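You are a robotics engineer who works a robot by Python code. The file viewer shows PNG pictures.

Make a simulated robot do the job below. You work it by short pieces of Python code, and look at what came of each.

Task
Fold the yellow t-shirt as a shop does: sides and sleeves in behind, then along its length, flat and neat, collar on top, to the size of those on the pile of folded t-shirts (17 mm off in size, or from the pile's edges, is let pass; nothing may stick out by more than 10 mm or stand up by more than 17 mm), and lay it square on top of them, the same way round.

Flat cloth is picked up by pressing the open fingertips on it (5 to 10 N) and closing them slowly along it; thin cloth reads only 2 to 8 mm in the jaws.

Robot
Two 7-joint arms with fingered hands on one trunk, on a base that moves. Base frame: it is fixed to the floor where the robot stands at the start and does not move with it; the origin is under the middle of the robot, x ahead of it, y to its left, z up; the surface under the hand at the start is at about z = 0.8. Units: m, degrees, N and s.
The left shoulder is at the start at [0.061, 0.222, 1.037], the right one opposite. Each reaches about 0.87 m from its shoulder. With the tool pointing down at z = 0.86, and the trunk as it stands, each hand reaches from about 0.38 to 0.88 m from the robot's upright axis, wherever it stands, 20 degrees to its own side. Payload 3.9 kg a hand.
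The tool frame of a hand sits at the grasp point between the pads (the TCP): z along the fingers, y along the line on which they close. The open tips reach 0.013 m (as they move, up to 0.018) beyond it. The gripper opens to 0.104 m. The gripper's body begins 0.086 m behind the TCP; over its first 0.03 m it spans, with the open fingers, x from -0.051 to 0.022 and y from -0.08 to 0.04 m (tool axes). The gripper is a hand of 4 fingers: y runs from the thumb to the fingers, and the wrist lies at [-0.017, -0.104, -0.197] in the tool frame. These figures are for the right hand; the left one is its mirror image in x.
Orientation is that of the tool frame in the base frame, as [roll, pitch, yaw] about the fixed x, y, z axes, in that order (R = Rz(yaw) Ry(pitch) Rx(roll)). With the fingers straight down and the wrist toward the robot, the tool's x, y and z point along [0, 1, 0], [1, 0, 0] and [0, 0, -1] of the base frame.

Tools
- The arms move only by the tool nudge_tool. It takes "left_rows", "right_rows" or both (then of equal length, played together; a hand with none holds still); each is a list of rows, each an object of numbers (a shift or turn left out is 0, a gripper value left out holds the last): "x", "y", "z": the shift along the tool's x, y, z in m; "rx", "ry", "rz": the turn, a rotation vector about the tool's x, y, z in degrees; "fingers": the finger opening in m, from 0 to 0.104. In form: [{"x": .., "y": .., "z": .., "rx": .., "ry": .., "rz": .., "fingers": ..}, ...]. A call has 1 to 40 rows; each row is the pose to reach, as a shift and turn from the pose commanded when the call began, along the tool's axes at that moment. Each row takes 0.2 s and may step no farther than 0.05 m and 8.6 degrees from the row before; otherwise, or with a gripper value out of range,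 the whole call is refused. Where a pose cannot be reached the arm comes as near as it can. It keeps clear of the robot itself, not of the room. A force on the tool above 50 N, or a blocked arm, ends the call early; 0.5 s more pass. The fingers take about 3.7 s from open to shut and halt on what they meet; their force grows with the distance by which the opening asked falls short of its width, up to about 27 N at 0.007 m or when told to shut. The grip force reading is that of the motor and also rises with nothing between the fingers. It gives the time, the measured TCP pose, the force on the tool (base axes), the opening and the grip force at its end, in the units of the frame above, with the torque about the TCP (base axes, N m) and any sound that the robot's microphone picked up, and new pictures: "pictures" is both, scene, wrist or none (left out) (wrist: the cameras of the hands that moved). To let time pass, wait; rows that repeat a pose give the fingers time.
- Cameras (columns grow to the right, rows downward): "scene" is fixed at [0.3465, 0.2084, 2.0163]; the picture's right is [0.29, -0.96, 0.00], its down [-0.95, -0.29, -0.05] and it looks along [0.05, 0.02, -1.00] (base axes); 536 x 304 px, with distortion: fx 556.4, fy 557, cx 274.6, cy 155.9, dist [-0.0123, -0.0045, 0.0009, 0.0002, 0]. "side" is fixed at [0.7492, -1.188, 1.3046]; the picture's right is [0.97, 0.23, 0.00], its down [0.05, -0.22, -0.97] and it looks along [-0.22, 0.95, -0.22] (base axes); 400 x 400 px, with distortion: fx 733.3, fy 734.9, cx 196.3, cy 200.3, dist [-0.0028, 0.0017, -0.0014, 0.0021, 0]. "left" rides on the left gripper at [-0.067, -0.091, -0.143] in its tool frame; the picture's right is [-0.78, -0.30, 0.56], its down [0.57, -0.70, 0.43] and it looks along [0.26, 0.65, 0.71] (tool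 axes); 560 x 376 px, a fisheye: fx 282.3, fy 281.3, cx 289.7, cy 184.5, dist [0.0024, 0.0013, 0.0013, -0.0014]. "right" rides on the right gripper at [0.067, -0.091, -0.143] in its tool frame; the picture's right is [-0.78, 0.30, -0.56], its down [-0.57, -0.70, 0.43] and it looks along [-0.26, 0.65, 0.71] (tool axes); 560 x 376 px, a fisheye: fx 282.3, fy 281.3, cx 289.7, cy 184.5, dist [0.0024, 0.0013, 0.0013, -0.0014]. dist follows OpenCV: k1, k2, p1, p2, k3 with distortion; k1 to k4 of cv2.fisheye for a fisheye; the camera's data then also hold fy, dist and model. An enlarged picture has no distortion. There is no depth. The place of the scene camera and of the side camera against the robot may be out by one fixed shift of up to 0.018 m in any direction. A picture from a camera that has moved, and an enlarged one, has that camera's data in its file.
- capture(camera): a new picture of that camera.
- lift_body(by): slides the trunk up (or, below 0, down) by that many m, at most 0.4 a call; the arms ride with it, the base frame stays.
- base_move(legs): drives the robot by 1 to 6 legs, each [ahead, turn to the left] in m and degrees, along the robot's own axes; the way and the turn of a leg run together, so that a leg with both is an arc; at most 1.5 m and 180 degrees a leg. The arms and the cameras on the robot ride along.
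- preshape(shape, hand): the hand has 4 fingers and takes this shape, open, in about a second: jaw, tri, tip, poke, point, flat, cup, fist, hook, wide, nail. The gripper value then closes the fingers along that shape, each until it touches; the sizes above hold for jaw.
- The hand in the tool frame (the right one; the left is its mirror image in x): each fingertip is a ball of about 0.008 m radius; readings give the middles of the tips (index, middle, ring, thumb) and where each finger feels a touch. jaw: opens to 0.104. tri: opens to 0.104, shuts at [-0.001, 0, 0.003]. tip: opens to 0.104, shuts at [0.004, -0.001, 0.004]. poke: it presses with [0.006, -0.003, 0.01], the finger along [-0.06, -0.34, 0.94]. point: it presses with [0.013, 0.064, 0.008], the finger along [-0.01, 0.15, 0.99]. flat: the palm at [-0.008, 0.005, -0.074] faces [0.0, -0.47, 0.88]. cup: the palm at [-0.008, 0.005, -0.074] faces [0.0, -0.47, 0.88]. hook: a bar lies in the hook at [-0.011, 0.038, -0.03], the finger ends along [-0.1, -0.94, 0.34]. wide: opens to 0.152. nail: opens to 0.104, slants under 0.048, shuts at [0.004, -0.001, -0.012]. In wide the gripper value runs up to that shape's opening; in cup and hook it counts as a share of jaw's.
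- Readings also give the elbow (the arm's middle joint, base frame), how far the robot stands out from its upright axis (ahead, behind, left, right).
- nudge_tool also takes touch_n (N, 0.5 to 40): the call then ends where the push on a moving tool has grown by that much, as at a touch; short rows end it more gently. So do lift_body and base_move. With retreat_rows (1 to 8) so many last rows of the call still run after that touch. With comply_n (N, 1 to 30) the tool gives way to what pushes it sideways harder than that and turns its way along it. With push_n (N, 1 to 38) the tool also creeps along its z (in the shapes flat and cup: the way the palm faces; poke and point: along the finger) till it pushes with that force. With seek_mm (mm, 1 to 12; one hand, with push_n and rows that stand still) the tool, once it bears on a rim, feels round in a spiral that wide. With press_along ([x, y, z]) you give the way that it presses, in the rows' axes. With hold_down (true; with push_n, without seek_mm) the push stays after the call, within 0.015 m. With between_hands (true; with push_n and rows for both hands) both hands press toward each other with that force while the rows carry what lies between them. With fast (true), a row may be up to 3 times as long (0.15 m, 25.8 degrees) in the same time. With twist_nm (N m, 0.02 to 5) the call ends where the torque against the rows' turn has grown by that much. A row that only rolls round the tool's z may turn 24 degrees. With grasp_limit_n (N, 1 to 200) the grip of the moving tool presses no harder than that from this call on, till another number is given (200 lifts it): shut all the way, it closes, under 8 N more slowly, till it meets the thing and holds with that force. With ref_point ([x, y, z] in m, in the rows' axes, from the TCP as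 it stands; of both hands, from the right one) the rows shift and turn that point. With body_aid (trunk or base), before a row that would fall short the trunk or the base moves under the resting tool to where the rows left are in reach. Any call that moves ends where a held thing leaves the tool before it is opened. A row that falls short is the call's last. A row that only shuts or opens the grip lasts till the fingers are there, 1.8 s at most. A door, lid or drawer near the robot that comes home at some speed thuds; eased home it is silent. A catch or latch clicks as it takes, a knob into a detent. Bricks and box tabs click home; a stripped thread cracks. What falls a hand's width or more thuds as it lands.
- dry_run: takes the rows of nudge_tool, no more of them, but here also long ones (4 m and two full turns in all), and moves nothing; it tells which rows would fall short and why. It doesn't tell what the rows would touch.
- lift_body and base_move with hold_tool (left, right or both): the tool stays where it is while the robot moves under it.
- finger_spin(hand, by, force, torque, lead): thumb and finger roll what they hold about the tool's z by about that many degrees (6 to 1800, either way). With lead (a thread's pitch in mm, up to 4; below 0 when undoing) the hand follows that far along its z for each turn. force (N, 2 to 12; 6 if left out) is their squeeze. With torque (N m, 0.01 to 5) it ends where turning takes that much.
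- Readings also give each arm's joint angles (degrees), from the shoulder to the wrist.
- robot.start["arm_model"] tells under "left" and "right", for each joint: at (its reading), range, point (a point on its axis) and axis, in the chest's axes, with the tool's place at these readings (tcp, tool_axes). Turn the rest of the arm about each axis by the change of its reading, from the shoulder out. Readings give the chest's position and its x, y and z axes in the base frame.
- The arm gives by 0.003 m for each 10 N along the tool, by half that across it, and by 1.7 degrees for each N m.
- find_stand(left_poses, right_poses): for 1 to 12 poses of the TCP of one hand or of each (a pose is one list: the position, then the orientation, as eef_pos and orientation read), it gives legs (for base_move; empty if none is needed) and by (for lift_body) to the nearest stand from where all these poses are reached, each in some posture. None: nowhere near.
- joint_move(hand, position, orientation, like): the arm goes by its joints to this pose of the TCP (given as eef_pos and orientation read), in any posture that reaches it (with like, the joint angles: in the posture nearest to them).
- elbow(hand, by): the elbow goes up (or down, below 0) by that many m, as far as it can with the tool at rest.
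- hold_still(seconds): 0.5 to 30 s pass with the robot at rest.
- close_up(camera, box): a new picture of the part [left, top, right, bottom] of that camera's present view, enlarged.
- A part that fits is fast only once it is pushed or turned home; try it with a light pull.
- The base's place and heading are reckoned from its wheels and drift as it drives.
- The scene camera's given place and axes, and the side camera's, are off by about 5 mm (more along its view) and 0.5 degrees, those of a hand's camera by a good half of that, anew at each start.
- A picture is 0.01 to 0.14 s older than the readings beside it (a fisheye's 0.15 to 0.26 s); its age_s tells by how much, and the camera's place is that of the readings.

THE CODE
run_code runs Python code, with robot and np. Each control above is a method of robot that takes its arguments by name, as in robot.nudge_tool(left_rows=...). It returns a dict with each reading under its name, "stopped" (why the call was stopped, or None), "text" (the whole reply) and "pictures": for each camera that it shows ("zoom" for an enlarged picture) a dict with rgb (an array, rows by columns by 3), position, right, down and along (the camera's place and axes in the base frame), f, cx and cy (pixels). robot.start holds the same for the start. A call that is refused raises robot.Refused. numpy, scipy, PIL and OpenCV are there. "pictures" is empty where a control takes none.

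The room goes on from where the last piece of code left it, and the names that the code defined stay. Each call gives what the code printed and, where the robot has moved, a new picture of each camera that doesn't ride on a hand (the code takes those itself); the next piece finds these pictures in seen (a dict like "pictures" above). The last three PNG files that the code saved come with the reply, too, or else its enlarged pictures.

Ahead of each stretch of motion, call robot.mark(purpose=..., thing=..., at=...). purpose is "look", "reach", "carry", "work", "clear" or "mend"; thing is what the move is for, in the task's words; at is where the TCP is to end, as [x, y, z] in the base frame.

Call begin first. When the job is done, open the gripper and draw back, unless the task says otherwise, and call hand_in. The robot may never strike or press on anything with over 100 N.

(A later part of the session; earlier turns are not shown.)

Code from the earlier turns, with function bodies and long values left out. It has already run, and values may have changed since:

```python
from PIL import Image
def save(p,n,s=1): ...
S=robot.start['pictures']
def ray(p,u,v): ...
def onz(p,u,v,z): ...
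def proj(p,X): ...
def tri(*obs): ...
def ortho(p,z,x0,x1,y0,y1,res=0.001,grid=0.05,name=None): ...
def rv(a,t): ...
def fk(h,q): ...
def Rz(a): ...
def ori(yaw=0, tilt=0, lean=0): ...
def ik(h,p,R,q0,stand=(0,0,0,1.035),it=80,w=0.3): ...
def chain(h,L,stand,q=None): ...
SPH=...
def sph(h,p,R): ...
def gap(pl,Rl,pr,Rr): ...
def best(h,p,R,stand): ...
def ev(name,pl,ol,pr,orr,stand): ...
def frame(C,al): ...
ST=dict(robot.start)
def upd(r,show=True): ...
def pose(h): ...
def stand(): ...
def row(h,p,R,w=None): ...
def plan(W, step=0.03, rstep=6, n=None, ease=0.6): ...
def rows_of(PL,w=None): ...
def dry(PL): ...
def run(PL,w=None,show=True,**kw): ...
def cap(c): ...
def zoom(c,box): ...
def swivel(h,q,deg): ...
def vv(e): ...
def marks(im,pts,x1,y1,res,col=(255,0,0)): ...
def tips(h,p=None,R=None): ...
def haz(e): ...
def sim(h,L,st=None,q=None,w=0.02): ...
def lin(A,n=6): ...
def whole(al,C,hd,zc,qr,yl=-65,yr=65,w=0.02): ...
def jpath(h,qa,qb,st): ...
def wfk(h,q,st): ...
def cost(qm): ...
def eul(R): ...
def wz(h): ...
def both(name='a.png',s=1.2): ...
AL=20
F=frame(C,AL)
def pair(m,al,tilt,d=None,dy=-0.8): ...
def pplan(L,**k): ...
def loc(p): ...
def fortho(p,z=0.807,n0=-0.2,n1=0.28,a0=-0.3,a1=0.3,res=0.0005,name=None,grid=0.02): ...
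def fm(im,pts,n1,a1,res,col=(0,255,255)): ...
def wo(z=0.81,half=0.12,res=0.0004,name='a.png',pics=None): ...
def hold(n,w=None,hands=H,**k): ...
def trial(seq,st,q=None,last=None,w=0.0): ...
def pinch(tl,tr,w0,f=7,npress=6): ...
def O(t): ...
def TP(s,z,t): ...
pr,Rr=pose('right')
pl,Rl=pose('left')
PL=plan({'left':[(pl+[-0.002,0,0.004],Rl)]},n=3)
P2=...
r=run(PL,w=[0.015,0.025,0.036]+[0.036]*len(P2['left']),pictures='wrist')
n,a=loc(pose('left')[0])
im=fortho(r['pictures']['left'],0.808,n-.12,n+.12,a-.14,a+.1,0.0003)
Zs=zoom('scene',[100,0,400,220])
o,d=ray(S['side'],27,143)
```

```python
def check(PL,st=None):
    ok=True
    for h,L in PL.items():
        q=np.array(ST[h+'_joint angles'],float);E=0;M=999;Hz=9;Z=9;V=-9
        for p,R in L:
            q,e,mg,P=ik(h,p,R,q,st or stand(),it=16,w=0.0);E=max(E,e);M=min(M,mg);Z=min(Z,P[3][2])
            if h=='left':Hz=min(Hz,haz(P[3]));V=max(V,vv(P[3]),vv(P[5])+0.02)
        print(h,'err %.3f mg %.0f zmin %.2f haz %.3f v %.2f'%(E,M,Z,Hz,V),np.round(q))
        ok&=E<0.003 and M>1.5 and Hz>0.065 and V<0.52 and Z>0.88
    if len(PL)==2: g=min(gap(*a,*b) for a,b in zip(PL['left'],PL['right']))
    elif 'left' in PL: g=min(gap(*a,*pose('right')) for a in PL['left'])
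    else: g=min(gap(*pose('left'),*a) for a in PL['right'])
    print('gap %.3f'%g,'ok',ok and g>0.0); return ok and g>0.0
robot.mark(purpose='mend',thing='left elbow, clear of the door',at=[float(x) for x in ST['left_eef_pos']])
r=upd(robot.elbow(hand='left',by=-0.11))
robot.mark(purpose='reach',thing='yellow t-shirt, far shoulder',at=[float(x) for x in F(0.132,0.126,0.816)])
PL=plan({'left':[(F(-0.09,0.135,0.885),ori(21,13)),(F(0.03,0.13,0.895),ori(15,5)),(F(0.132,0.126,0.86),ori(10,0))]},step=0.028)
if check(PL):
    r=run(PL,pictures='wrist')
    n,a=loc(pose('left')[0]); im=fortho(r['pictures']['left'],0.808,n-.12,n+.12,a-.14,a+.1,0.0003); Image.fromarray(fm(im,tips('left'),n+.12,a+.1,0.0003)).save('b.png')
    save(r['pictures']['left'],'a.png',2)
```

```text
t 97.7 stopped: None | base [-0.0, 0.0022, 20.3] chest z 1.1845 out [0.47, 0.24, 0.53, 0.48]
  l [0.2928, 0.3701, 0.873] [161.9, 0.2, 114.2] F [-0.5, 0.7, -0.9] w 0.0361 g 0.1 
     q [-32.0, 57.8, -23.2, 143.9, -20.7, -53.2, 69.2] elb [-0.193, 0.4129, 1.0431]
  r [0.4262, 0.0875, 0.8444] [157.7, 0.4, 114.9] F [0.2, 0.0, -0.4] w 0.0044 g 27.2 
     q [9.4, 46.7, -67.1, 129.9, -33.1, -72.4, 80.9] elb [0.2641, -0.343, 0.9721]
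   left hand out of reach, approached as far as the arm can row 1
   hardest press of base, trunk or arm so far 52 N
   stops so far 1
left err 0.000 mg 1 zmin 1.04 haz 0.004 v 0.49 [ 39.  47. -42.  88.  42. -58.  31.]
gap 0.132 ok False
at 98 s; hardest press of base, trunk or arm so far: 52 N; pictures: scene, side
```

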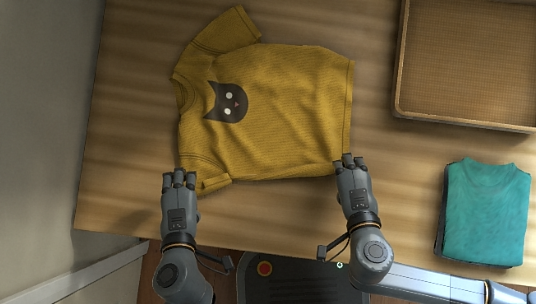

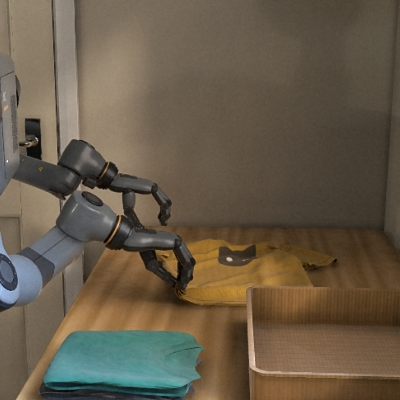

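```python
tp=F(0.132,0.126,0.875); tR=ori(10,0)
qa=np.array(ST['left_joint angles'])
qb,e,mg,P=ik('left',tp,tR,[25,22,-18,88,18,-70,18],stand(),it=30,w=0); print(qb,e,P[3])
for t in np.linspace(0,1,11):
    p,R,P=wfk('left',qa+(qb-qa)*t,stand()); s=sph('left',p,R)
    print('%.1f'%t,p,'low %.3f'%(s[:,2]-SPH[:,3]).min(),P[3],'haz %.3f v %.3f'%(haz(P[3]),vv(P[3])))
```

```text
[ 31.7437  24.8213 -14.9907  85.7146  25.6753 -72.6147  11.7996] 3.839348026811228e-16 [0.1298 0.3906 0.9774]
0.0 [0.2924 0.3724 0.8732] low 0.862 [-0.1935  0.4153  1.0427] haz 0.047 v 0.443
0.1 [0.3146 0.4073 0.8611] low 0.850 [-0.171   0.4164  1.0203] haz 0.050 v 0.440
0.2 [0.3379 0.4383 0.8523] low 0.842 [-0.1449  0.4175  1.0004] haz 0.054 v 0.436
0.3 [0.3624 0.4644 0.8462] low 0.835 [-0.1157  0.4181  0.9836] haz 0.060 v 0.432
0.4 [0.3882 0.4847 0.8426] low 0.831 [-0.0838  0.4182  0.9703] haz 0.070 v 0.426
0.5 [0.4153 0.4985 0.8411] low 0.829 [-0.0497  0.4173  0.9609] haz 0.080 v 0.420
0.6 [0.4439 0.5053 0.842 ] low 0.829 [-0.0142  0.4152  0.9556] haz 0.090 v 0.411
0.7 [0.4738 0.5048 0.8455] low 0.831 [0.0222 0.4117 0.9546] haz 0.100 v 0.402
0.8 [0.5046 0.4967 0.852 ] low 0.837 [0.0588 0.4065 0.958 ] haz 0.119 v 0.390
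0.9 [0.5356 0.4812 0.8617] low 0.845 [0.0949 0.3995 0.9656] haz 0.145 v 0.377
1.0 [0.5659 0.4585 0.875 ] low 0.857 [0.1298 0.3906 0.9774] haz 0.177 v 0.362
at 98 s; hardest press of base, trunk or arm so far: 52 N; pictures: none, as the robot has not moved
```

```python
tp=F(0.132,0.126,0.90)
qb,e,mg,P=ik('left',tp,tR,qb,stand(),it=30,w=0)
print(min(wfk('left',qa+(qb-qa)*t,stand())[0][2] for t in np.linspace(0,1,11)),max(vv(wfk('left',qa+(qb-qa)*t,stand())[2][3]) for t in np.linspace(0,1,11)))
r=upd(robot.joint_move(hand='left',position=[float(x) for x in tp],orientation=eul(tR),like=[float(x) for x in qb]))
pc=cap('left')
n,a=loc(pose('left')[0]); im=fortho(pc,0.809,n-.12,n+.12,a-.14,a+.1,0.0003); Image.fromarray(fm(im,tips('left'),n+.12,a+.1,0.0003)).save('b.png')
save(pc,'a.png',2)
```

```text
0.8512155560528207 0.44269872328063975
t 100.3 stopped: None | base [-0.0, 0.0022, 20.3] chest z 1.1849 out [0.76, 0.24, 0.4, 0.48]
  l [0.5656, 0.4583, 0.9008] [179.9, -0.1, 99.9] F [-0.6, 0.3, -0.3] w 0.0361 g 0.0 
     q [33.0, 25.7, -14.0, 87.7, 26.6, -75.7, 12.0] elb [0.134, 0.3929, 0.984]
  r [0.4265, 0.0878, 0.8445] [157.7, 0.4, 114.9] F [0.1, 0.1, -0.5] w 0.0044 g 27.1 
     q [9.4, 46.7, -67.1, 129.8, -33.1, -72.4, 80.9] elb [0.2632, -0.3429, 0.9721]
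   hardest press of base, trunk or arm so far 52 N
   stops so far 1
at 100 s; hardest press of base, trunk or arm so far: 52 N; pictures: scene, side, b.png, a.png
```

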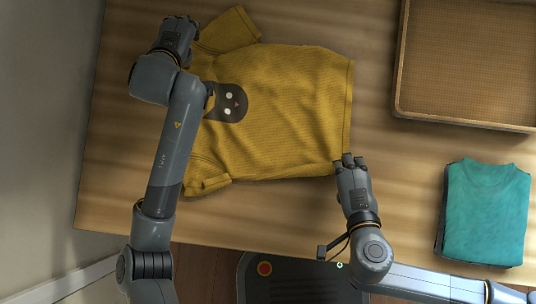

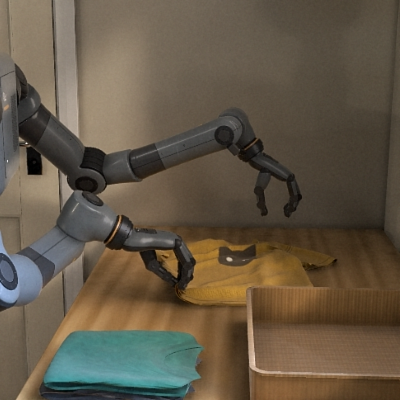

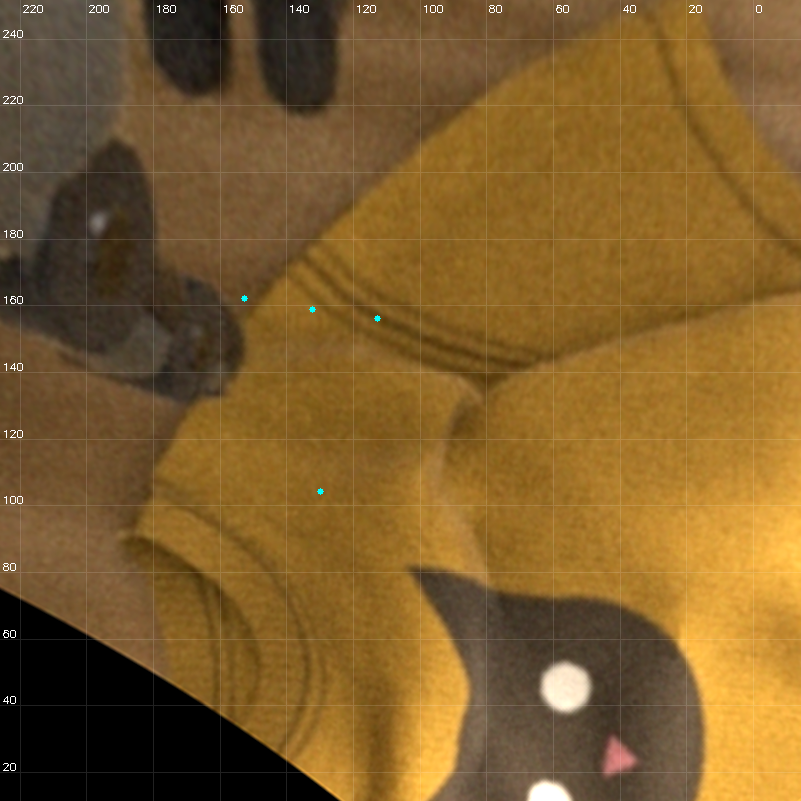

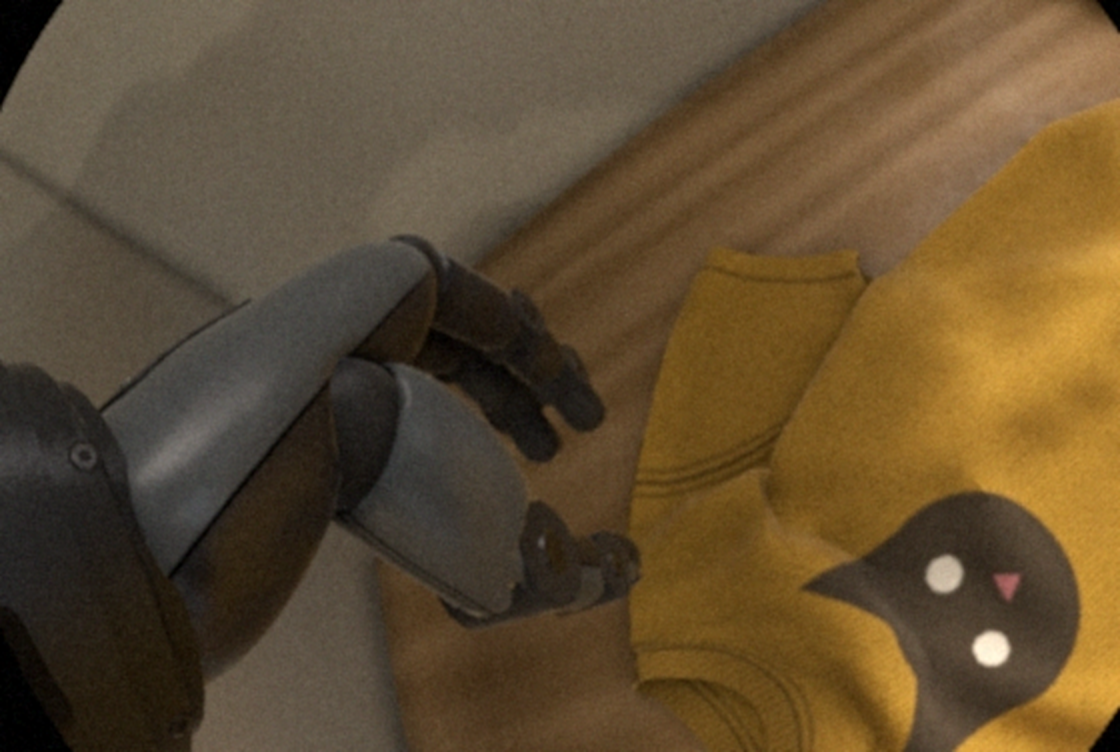

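```python
PL=plan({'right':[(F(-0.183,-0.197,0.836),ori(22,20))]},step=0.012)
robot.mark(purpose='mend',thing='yellow t-shirt, draw the hem flat',at=[float(x) for x in PL['right'][-1][0]])
if check(PL):
    r=run(PL)
    Zs=zoom('scene',[100,0,400,220]); fortho(Zs,0.807,n0=-0.24,name='a.png')
    save(zoom('side',[150,225,345,325]),'c.png',3)
```

```text
right err 0.000 mg 8 zmin 0.97 haz 9.000 v -9.00 [  1.  52. -70. 136. -40. -75.  85.]
gap 0.267 ok True
t 102.0 stopped: None | base [-0.0, 0.0022, 20.3] chest z 1.185 out [0.76, 0.24, 0.4, 0.5]
  l [0.5657, 0.4586, 0.9004] [179.8, -0.1, 100.0] F [-0.4, 0.7, -0.5] w 0.0361 g 0.0 
     q [33.0, 25.7, -14.0, 87.7, 26.5, -75.6, 12.0] elb [0.134, 0.3929, 0.984]
  r [0.3804, 0.0464, 0.8368] [160.1, -0.2, 112.0] F [0.3, 0.3, -0.4] w 0.0044 g 26.7 
     q [1.5, 51.6, -70.0, 135.8, -39.8, -75.2, 84.8] elb [0.232, -0.375, 0.9842]
   right joints allow a turn about the tool's z of [90.0, -120.0]
   hardest press of base, trunk or arm so far 52 N
   stops so far 1
at 102 s; hardest press of base, trunk or arm so far: 52 N; pictures: scene, side, a.png, c.png
```

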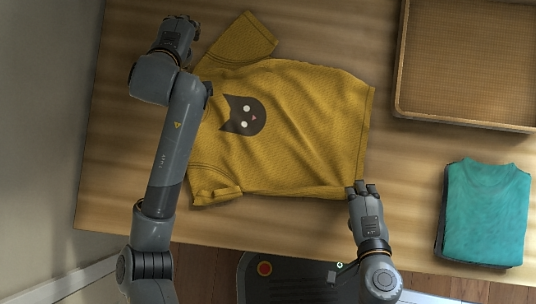

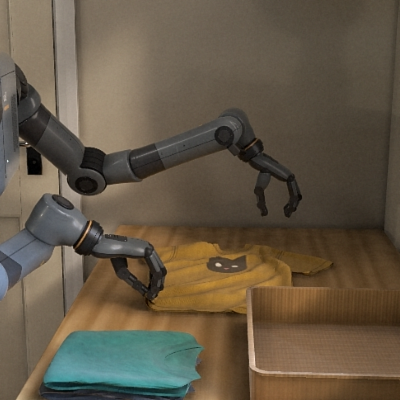

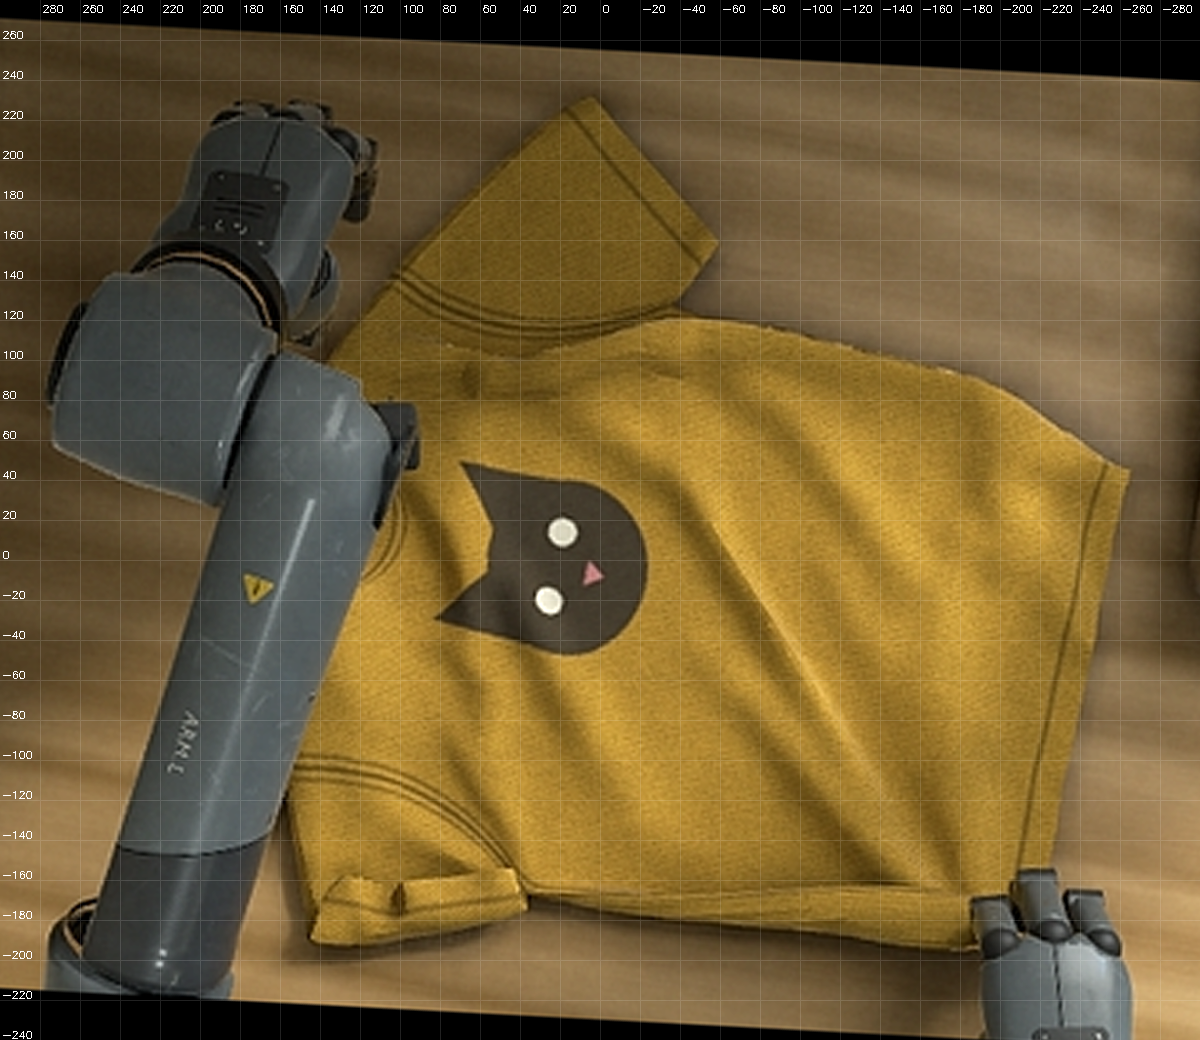

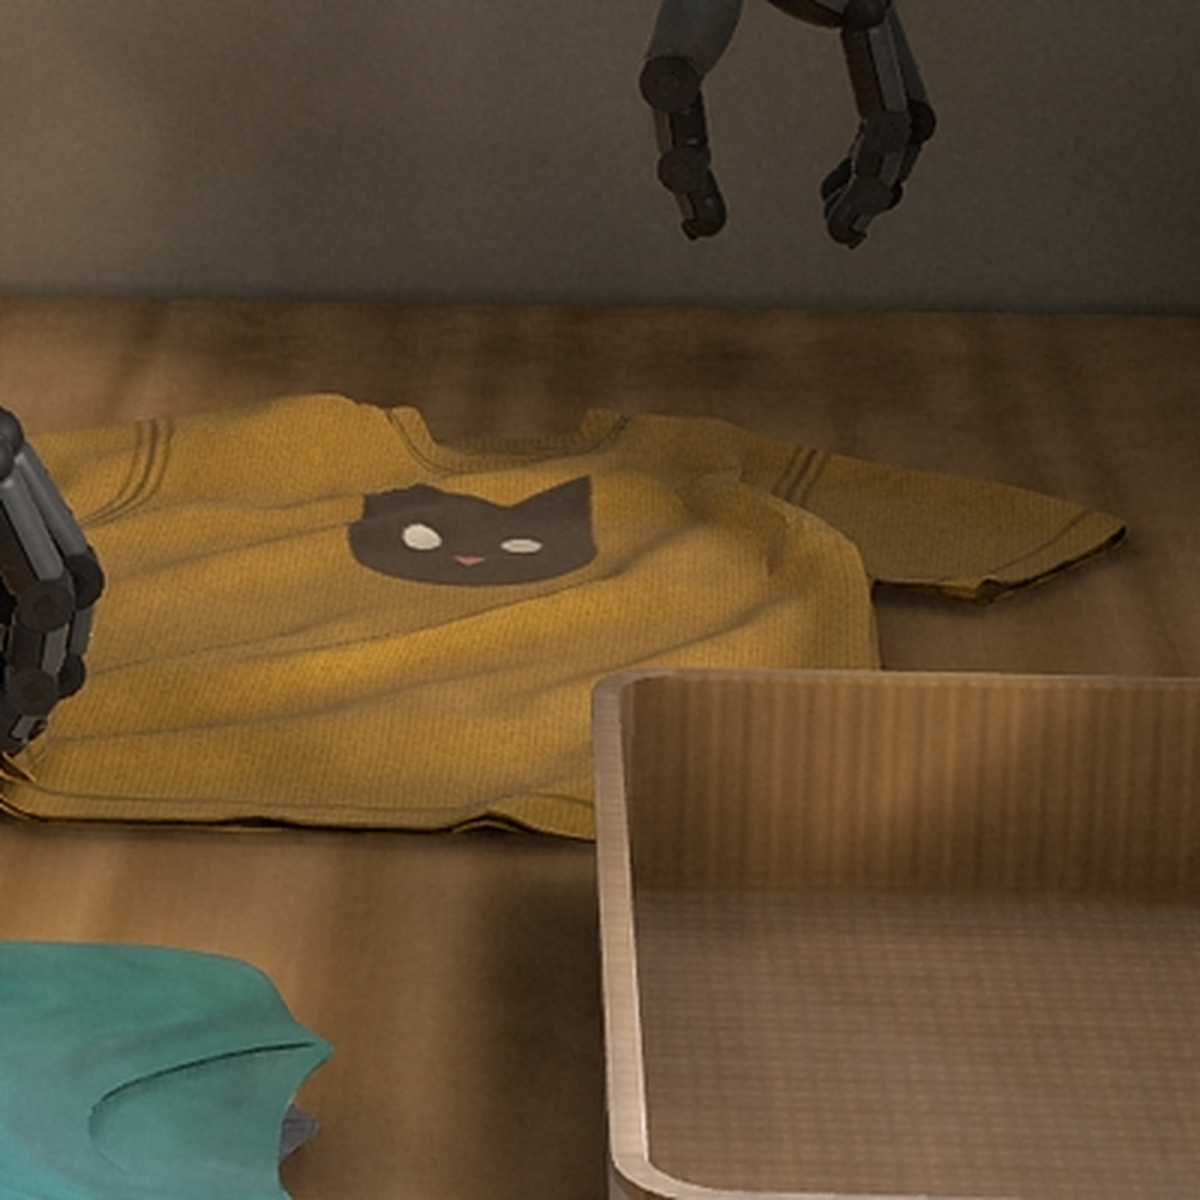

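```python
pr,Rr=pose('right'); pl,Rl=pose('left')
R9=ori(9,0)
P2=plan({'right':[(pr+[0.004,0.002,0.03],ori(21,16)),(F(-0.10,-0.2,0.885),ori(16,8)),(F(0.024,-0.212,0.862),R9)],'left':[(F(0.128,0.121,0.894),ori(10,0)),(F(0.118,0.11,0.88),ori(10,0)),(F(0.104,0.094,0.862),ori(10,0))]},step=0.024)
PL={'right':[(pr,Rr)]*3+P2['right'],'left':[(pl,Rl)]*3+P2['left']}
robot.mark(purpose='reach',thing='yellow t-shirt, far fold line at shoulder and hem',at=[float(x) for x in F(0.024,-0.212,0.816)])
if check(PL):
    r=run(PL,w={'right':0.036},pictures='wrist')
    wo(0.809,half=0.11,res=0.00033,pics=r['pictures'])
    save(r['pictures']['right'],'b.png',2)
```

```text
right err 0.000 mg 2 zmin 0.97 haz 9.000 v -9.00 [ 30.  33. -46. 108.  11. -87.  67.]
left err 0.000 mg 39 zmin 0.96 haz 0.176 v 0.39 [ 27.  23. -18.  92.  21. -74.  16.]
gap 0.127 ok True
t 106.5 stopped: None | base [-0.0, 0.0022, 20.3] chest z 1.1851 out [0.73, 0.24, 0.39, 0.42]
  l [0.5506, 0.4189, 0.8619] [-179.7, 0.0, 100.0] F [0.0, 0.7, 0.0] w 0.0361 g 0.1 
     q [27.0, 22.9, -17.4, 92.2, 21.5, -73.9, 15.7] elb [0.1132, 0.3758, 0.9599]
  r [0.5803, 0.1052, 0.8603] [-179.8, -0.1, 99.0] F [0.4, 0.4, -0.2] w 0.0367 g 0.1 
     q [29.8, 32.0, -45.9, 107.8, 10.4, -87.1, 66.9] elb [0.344, -0.2393, 0.977]
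   left joints allow a turn about the tool's z of [100.0, -120.0]
   right joints allow a turn about the tool's z of [60.0, -230.0]
   hardest press of base, trunk or arm so far 52 N
   stops so far 1
at 107 s; hardest press of base, trunk or arm so far: 52 N; pictures: scene, side, a.png, b.png
```

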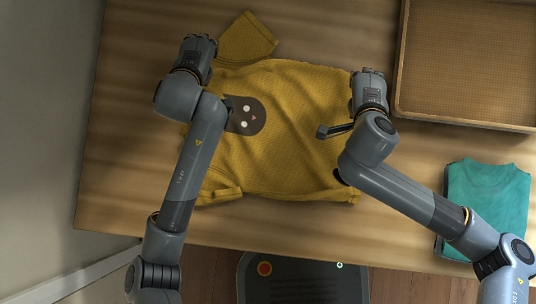

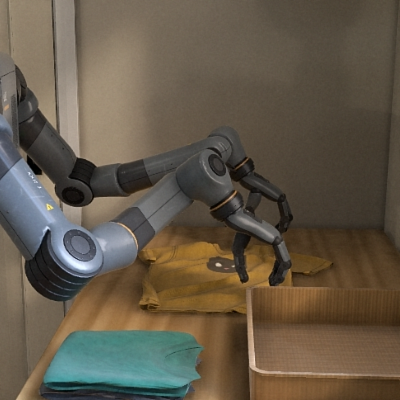

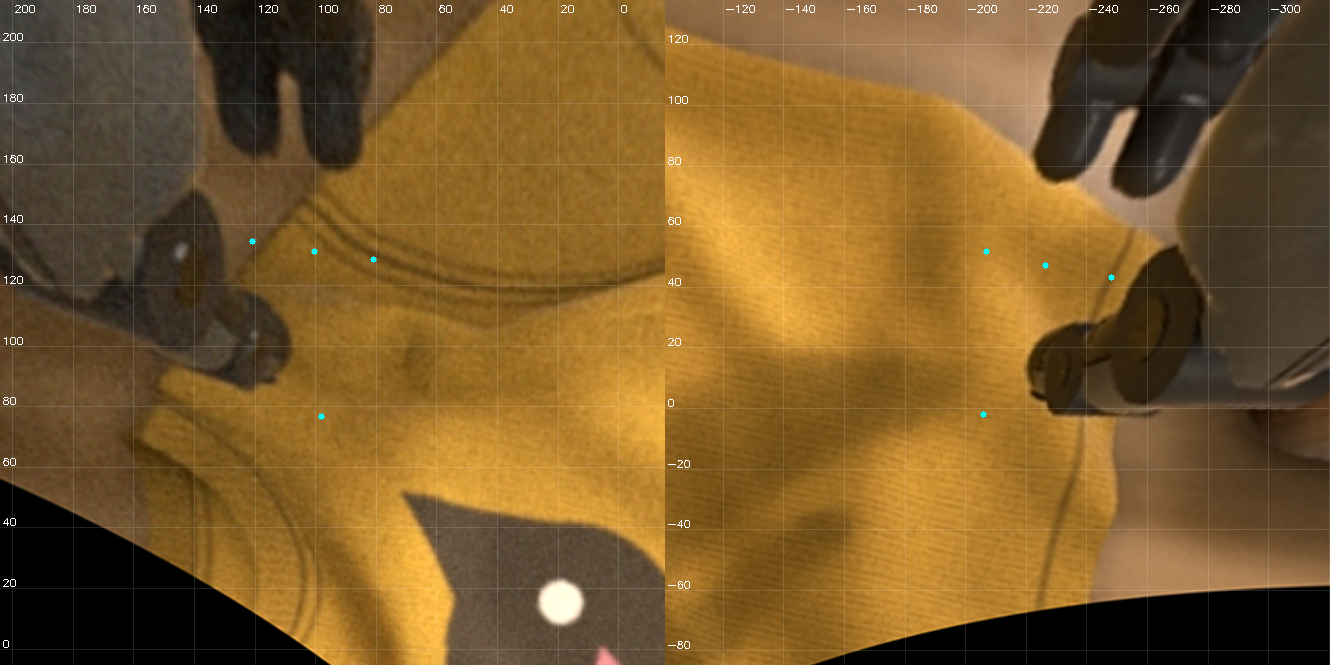

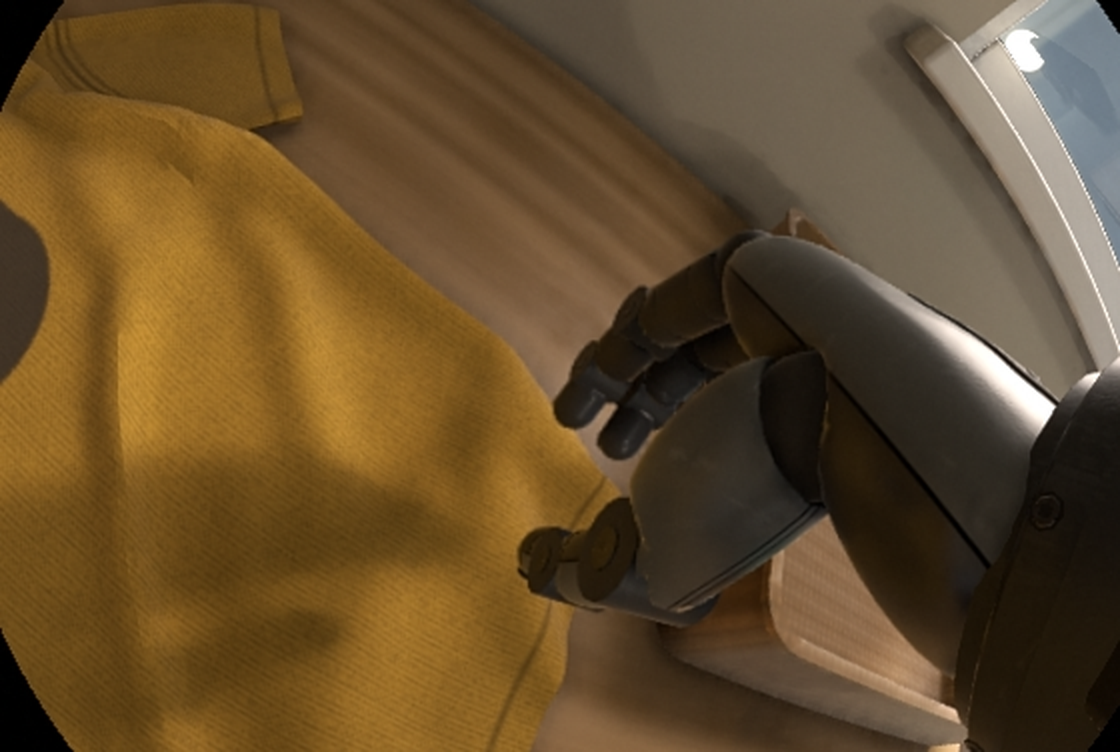

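```python
robot.mark(purpose='work',thing='yellow t-shirt, pinch up the far fold line',at=[float(x) for x in F(0.025,-0.214,0.816)])
r=pinch((F(0.106,0.097,0.823),ori(6,0)),(F(0.025,-0.214,0.824),R9),0.036,npress=6)
both('a.png')
Zs=zoom('scene',[100,0,400,220]); fortho(Zs,0.807,n0=-0.24,name='b.png')
```

```text
pressed [([0.5514, 0.4224, 0.8163], [0.2, 1.2, 7.0], [-0.13, -0.16, -0.03], 0.0343), ([0.5816, 0.1021, 0.817], [0.9, 0.1, 8.4], [-0.04, 0.18, -0.01], 0.0354)]
t 112.8 stopped: None | base [-0.0, 0.0022, 20.3] chest z 1.1853 out [0.72, 0.24, 0.39, 0.42]
  l [0.5518, 0.4223, 0.8154] [179.3, -0.1, 96.0] F [0.9, 1.4, 8.6] w 0.0057 g 27.2 
     q [25.1, 22.7, -18.6, 86.8, 23.5, -65.4, 10.2] elb [0.104, 0.3728, 0.9539]
  r [0.5822, 0.1026, 0.8162] [179.3, 0.0, 99.0] F [0.9, -0.1, 7.3] w 0.0073 g 27.5 
     q [27.6, 32.0, -49.1, 103.1, 6.8, -80.4, 69.2] elb [0.3349, -0.244, 0.9702]
   left_mean force [0.72, 0.89, 6.68]
   right_mean force [1.2, 0.42, 6.56]
   left joints allow a turn about the tool's z of [80.0, -120.0]
   right joints allow a turn about the tool's z of [80.0, -230.0]
   hardest press of base, trunk or arm so far 52 N
   stops so far 1
at 113 s; hardest press of base, trunk or arm so far: 52 N; pictures: scene, side, a.png, b.png
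```

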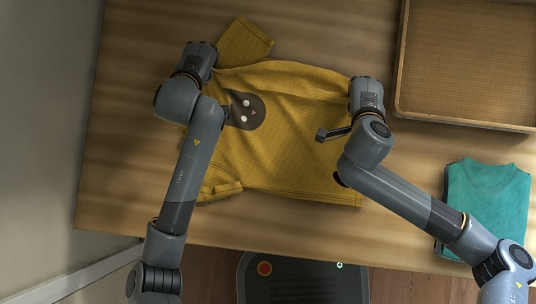

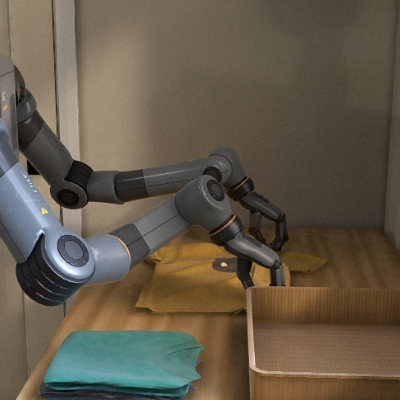

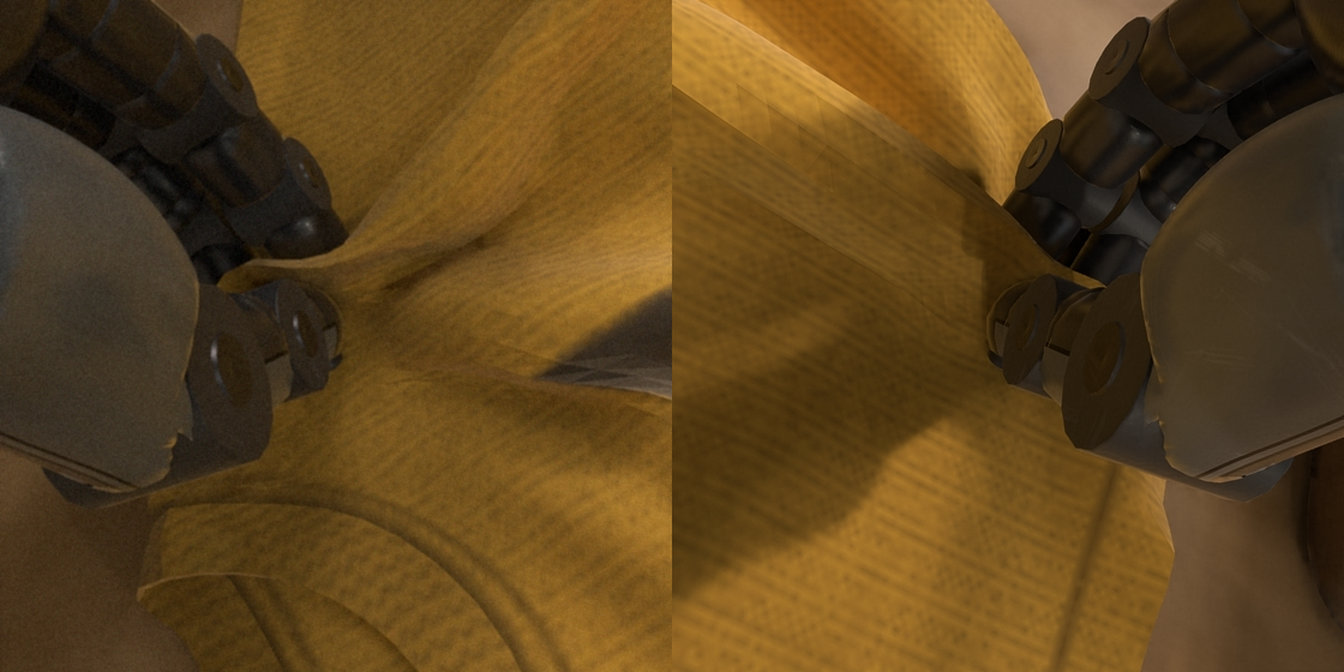

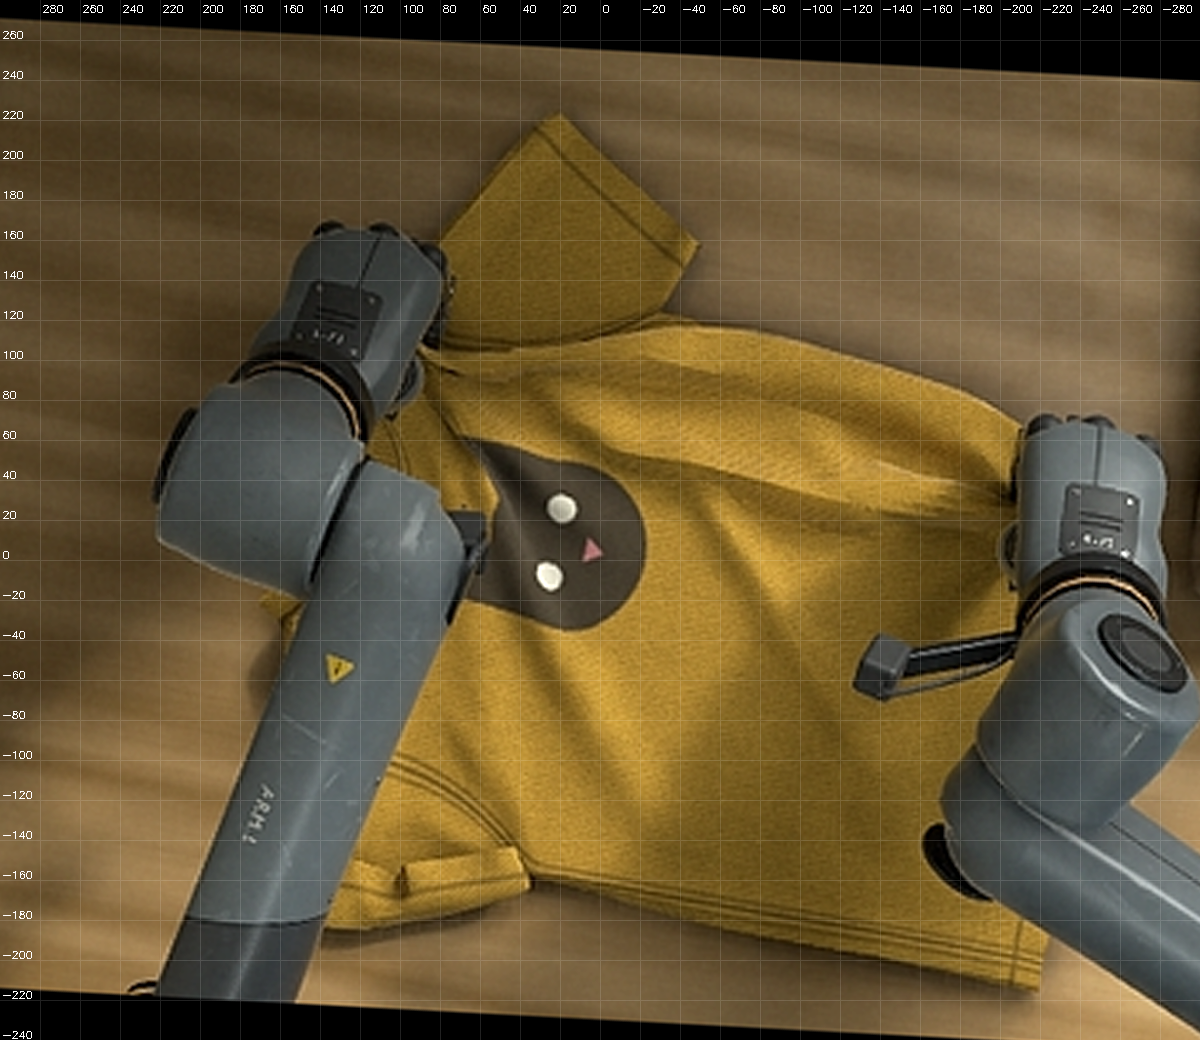

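```python
pl,_=pose('left');pr,_=pose('right'); mid0=(pl+pr)/2; D0=np.linalg.norm(pl-pr); a0=np.degrees(np.arctan2(-(pl-pr)[0],(pl-pr)[1])); print(D0,a0)
top=F(0.262,-0.006,1.19)
PL=pplan([(mid0+[0.003,0.012,0.07],a0+1,0,0.328,1),(mid0+[0.04,0.045,0.2],a0+6,10,0.337,0),(top+[-0.05,-0.02,-0.05],AL-3,25,0.339,0),(top,AL,32,0.339,0)],step=0.027)
robot.mark(purpose='work',thing='yellow t-shirt, lift it by the fold line to turn it face down',at=[float(x) for x in PL['right'][-1][0]])
if check(PL):
    r=run(PL,pictures='wrist')
    Zh=zoom('side',[240,50,400,270]); save(Zh,'c.png',2.5)
    save(r['pictures']['left'],'a.png',2);save(r['pictures']['right'],'b.png',2)
```

```text
0.321143098945003 5.431874465266807
left err 0.000 mg 36 zmin 0.96 haz 0.165 v 0.42 [ 59.  29.  -8.  74.  18. -61.  18.]
right err 0.000 mg 22 zmin 0.97 haz 9.000 v -9.00 [ 72.  27. -40.  71.  15. -63.  51.]
gap 0.138 ok True
t 117.6 stopped: None | base [-0.0, 0.0022, 20.3] chest z 1.185 out [0.86, 0.24, 0.38, 0.34]
  l [0.6788, 0.5404, 1.1812] [148.6, -0.2, 109.7] F [0.1, 0.0, -1.7] w 0.004 g 27.1 
     q [59.0, 29.1, -8.7, 72.6, 19.0, -60.4, 17.2] elb [0.2179, 0.4091, 1.0949]
  r [0.7944, 0.2211, 1.182] [148.7, 0.2, 110.3] F [-0.3, 1.1, -0.8] w 0.0029 g 27.2 
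     q [72.5, 26.2, -41.0, 69.1, 15.5, -62.3, 50.4] elb [0.4401, -0.118, 1.144]
   left joints allow a turn about the tool's z of [60.0, -90.0]
   right joints allow a turn about the tool's z of [60.0, -70.0]
   hardest press of base, trunk or arm so far 52 N
   stops so far 1
at 118 s; hardest press of base, trunk or arm so far: 52 N; pictures: scene, side, c.png, a.png, b.png
```

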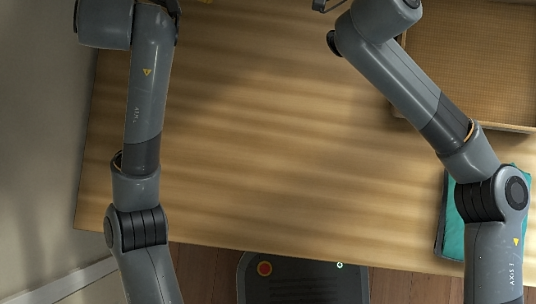

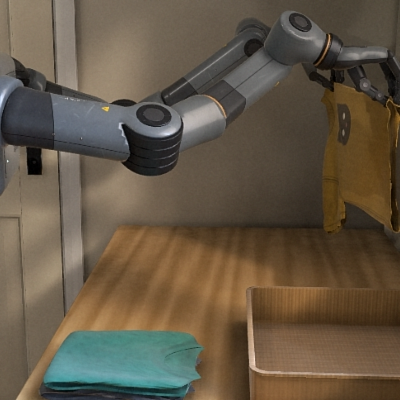

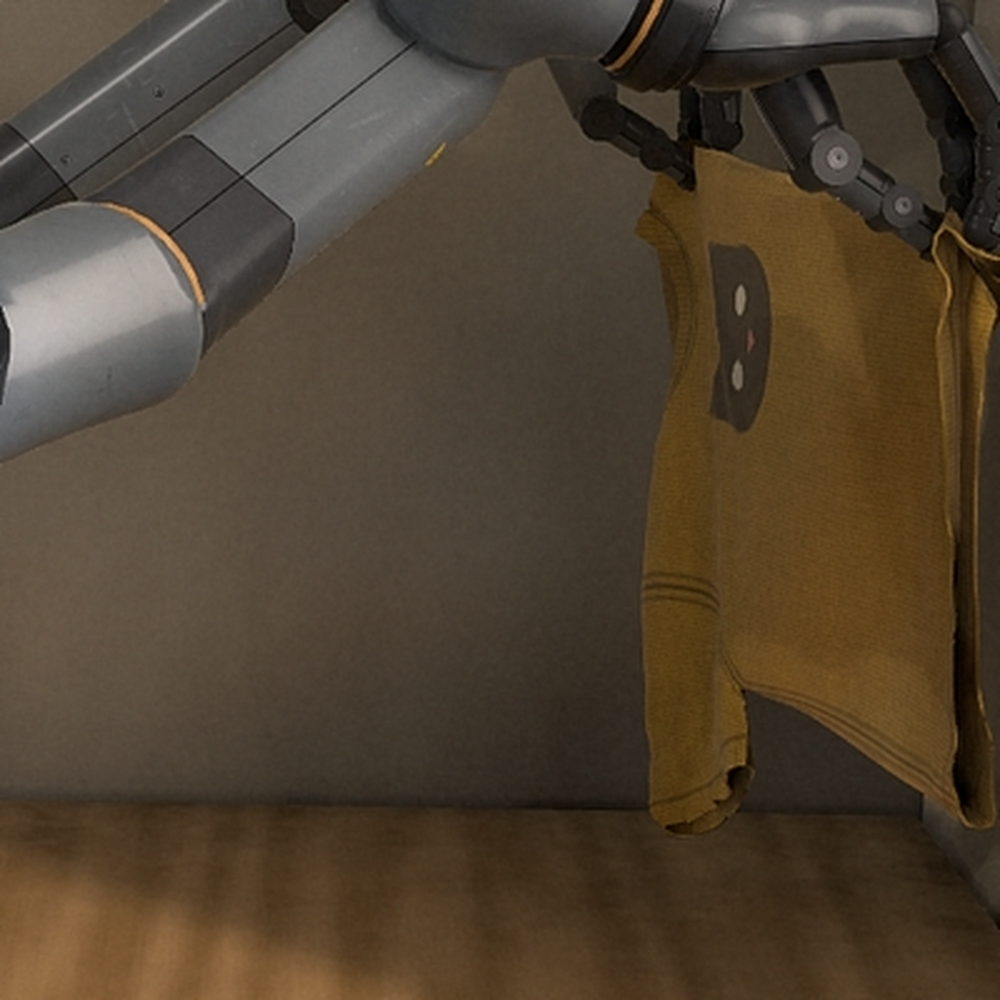

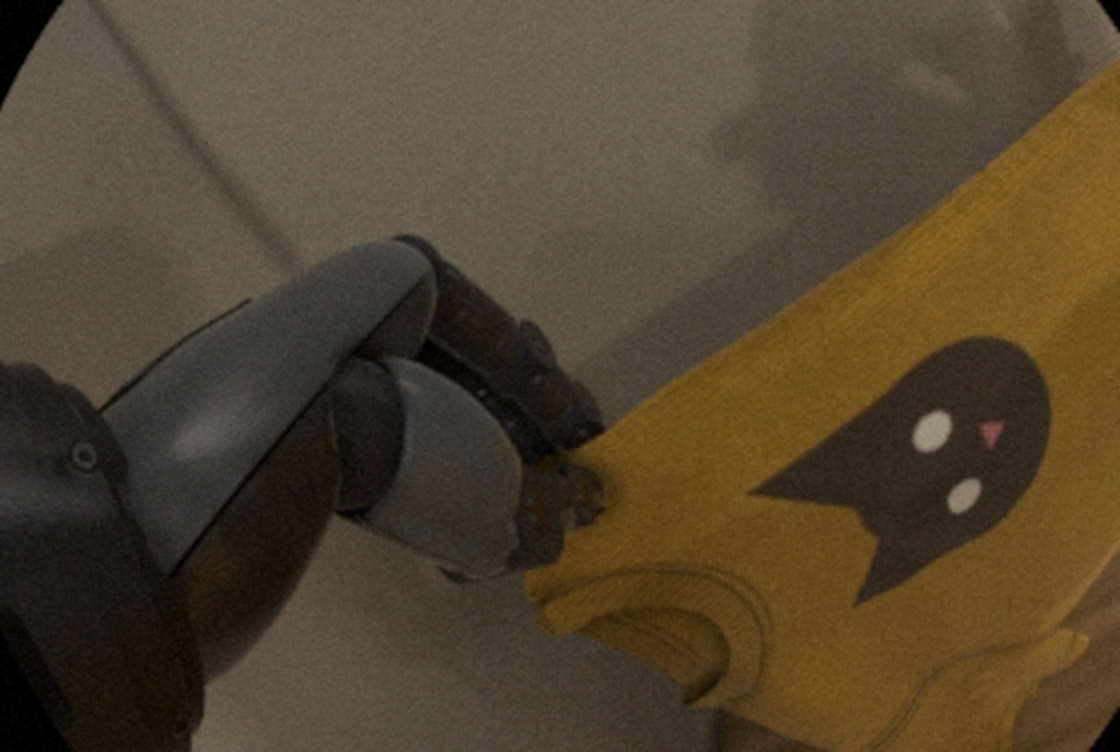

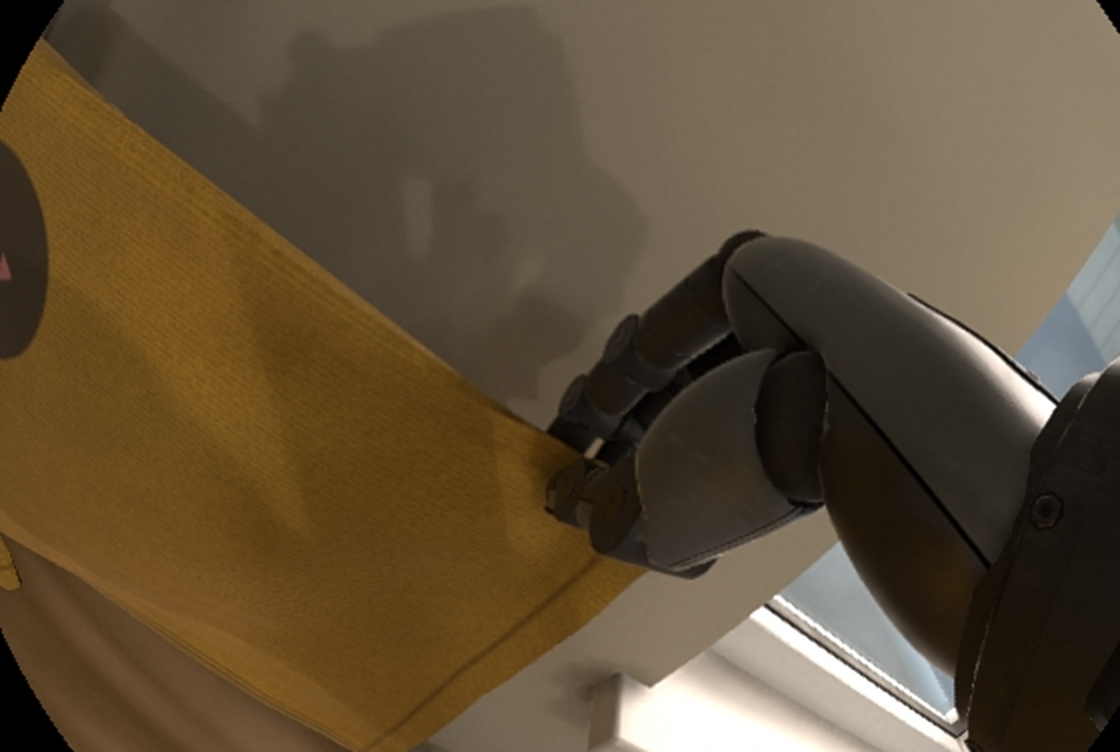

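```python
def TQ(n,z,t,d=0.339): return (F(n,-0.006,z),AL,t,d,0)
PL=pplan([TQ(0.258,1.145,32),TQ(0.19,1.085,30)],step=0.022)
robot.mark(purpose='work',thing='yellow t-shirt, lay it face down with the first side folded in',at=[float(x) for x in F(-0.085,-0.176,0.826)])
if check(PL):
    r=run(PL)
    save(zoom('side',[240,110,400,290]),'c.png',2.5);save(zoom('side',[320,130,400,220]),'b.png',2.5)
```

```text
left err 0.000 mg 48 zmin 1.00 haz 0.176 v 0.42 [ 37.  28.  -7.  96.  13. -63.  21.]
right err 0.000 mg 47 zmin 1.06 haz 9.000 v -9.00 [ 54.  31. -42.  92.   6. -68.  58.]
gap 0.151 ok True
t 119.8 stopped: None | base [-0.0, 0.0022, 20.3] chest z 1.1858 out [0.78, 0.24, 0.4, 0.39]
  l [0.6072, 0.5122, 1.0855] [150.0, 0.0, 110.3] F [0.3, 0.2, -1.5] w 0.004 g 26.9 
     q [36.7, 27.3, -6.9, 96.1, 12.8, -63.0, 21.4] elb [0.1452, 0.4051, 1.002]
  r [0.7237, 0.196, 1.085] [149.8, -0.3, 109.7] F [-0.2, 1.0, -0.7] w 0.0029 g 27.2 
     q [54.1, 30.2, -42.5, 91.7, 4.7, -68.4, 59.0] elb [0.4181, -0.175, 1.0638]
   left joints allow a turn about the tool's z of [120.0, -140.0]
   right joints allow a turn about the tool's z of [110.0, -130.0]
   hardest press of base, trunk or arm so far 52 N
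   stops so far 1
at 120 s; hardest press of base, trunk or arm so far: 52 N; pictures: scene, side, c.png, b.png
```

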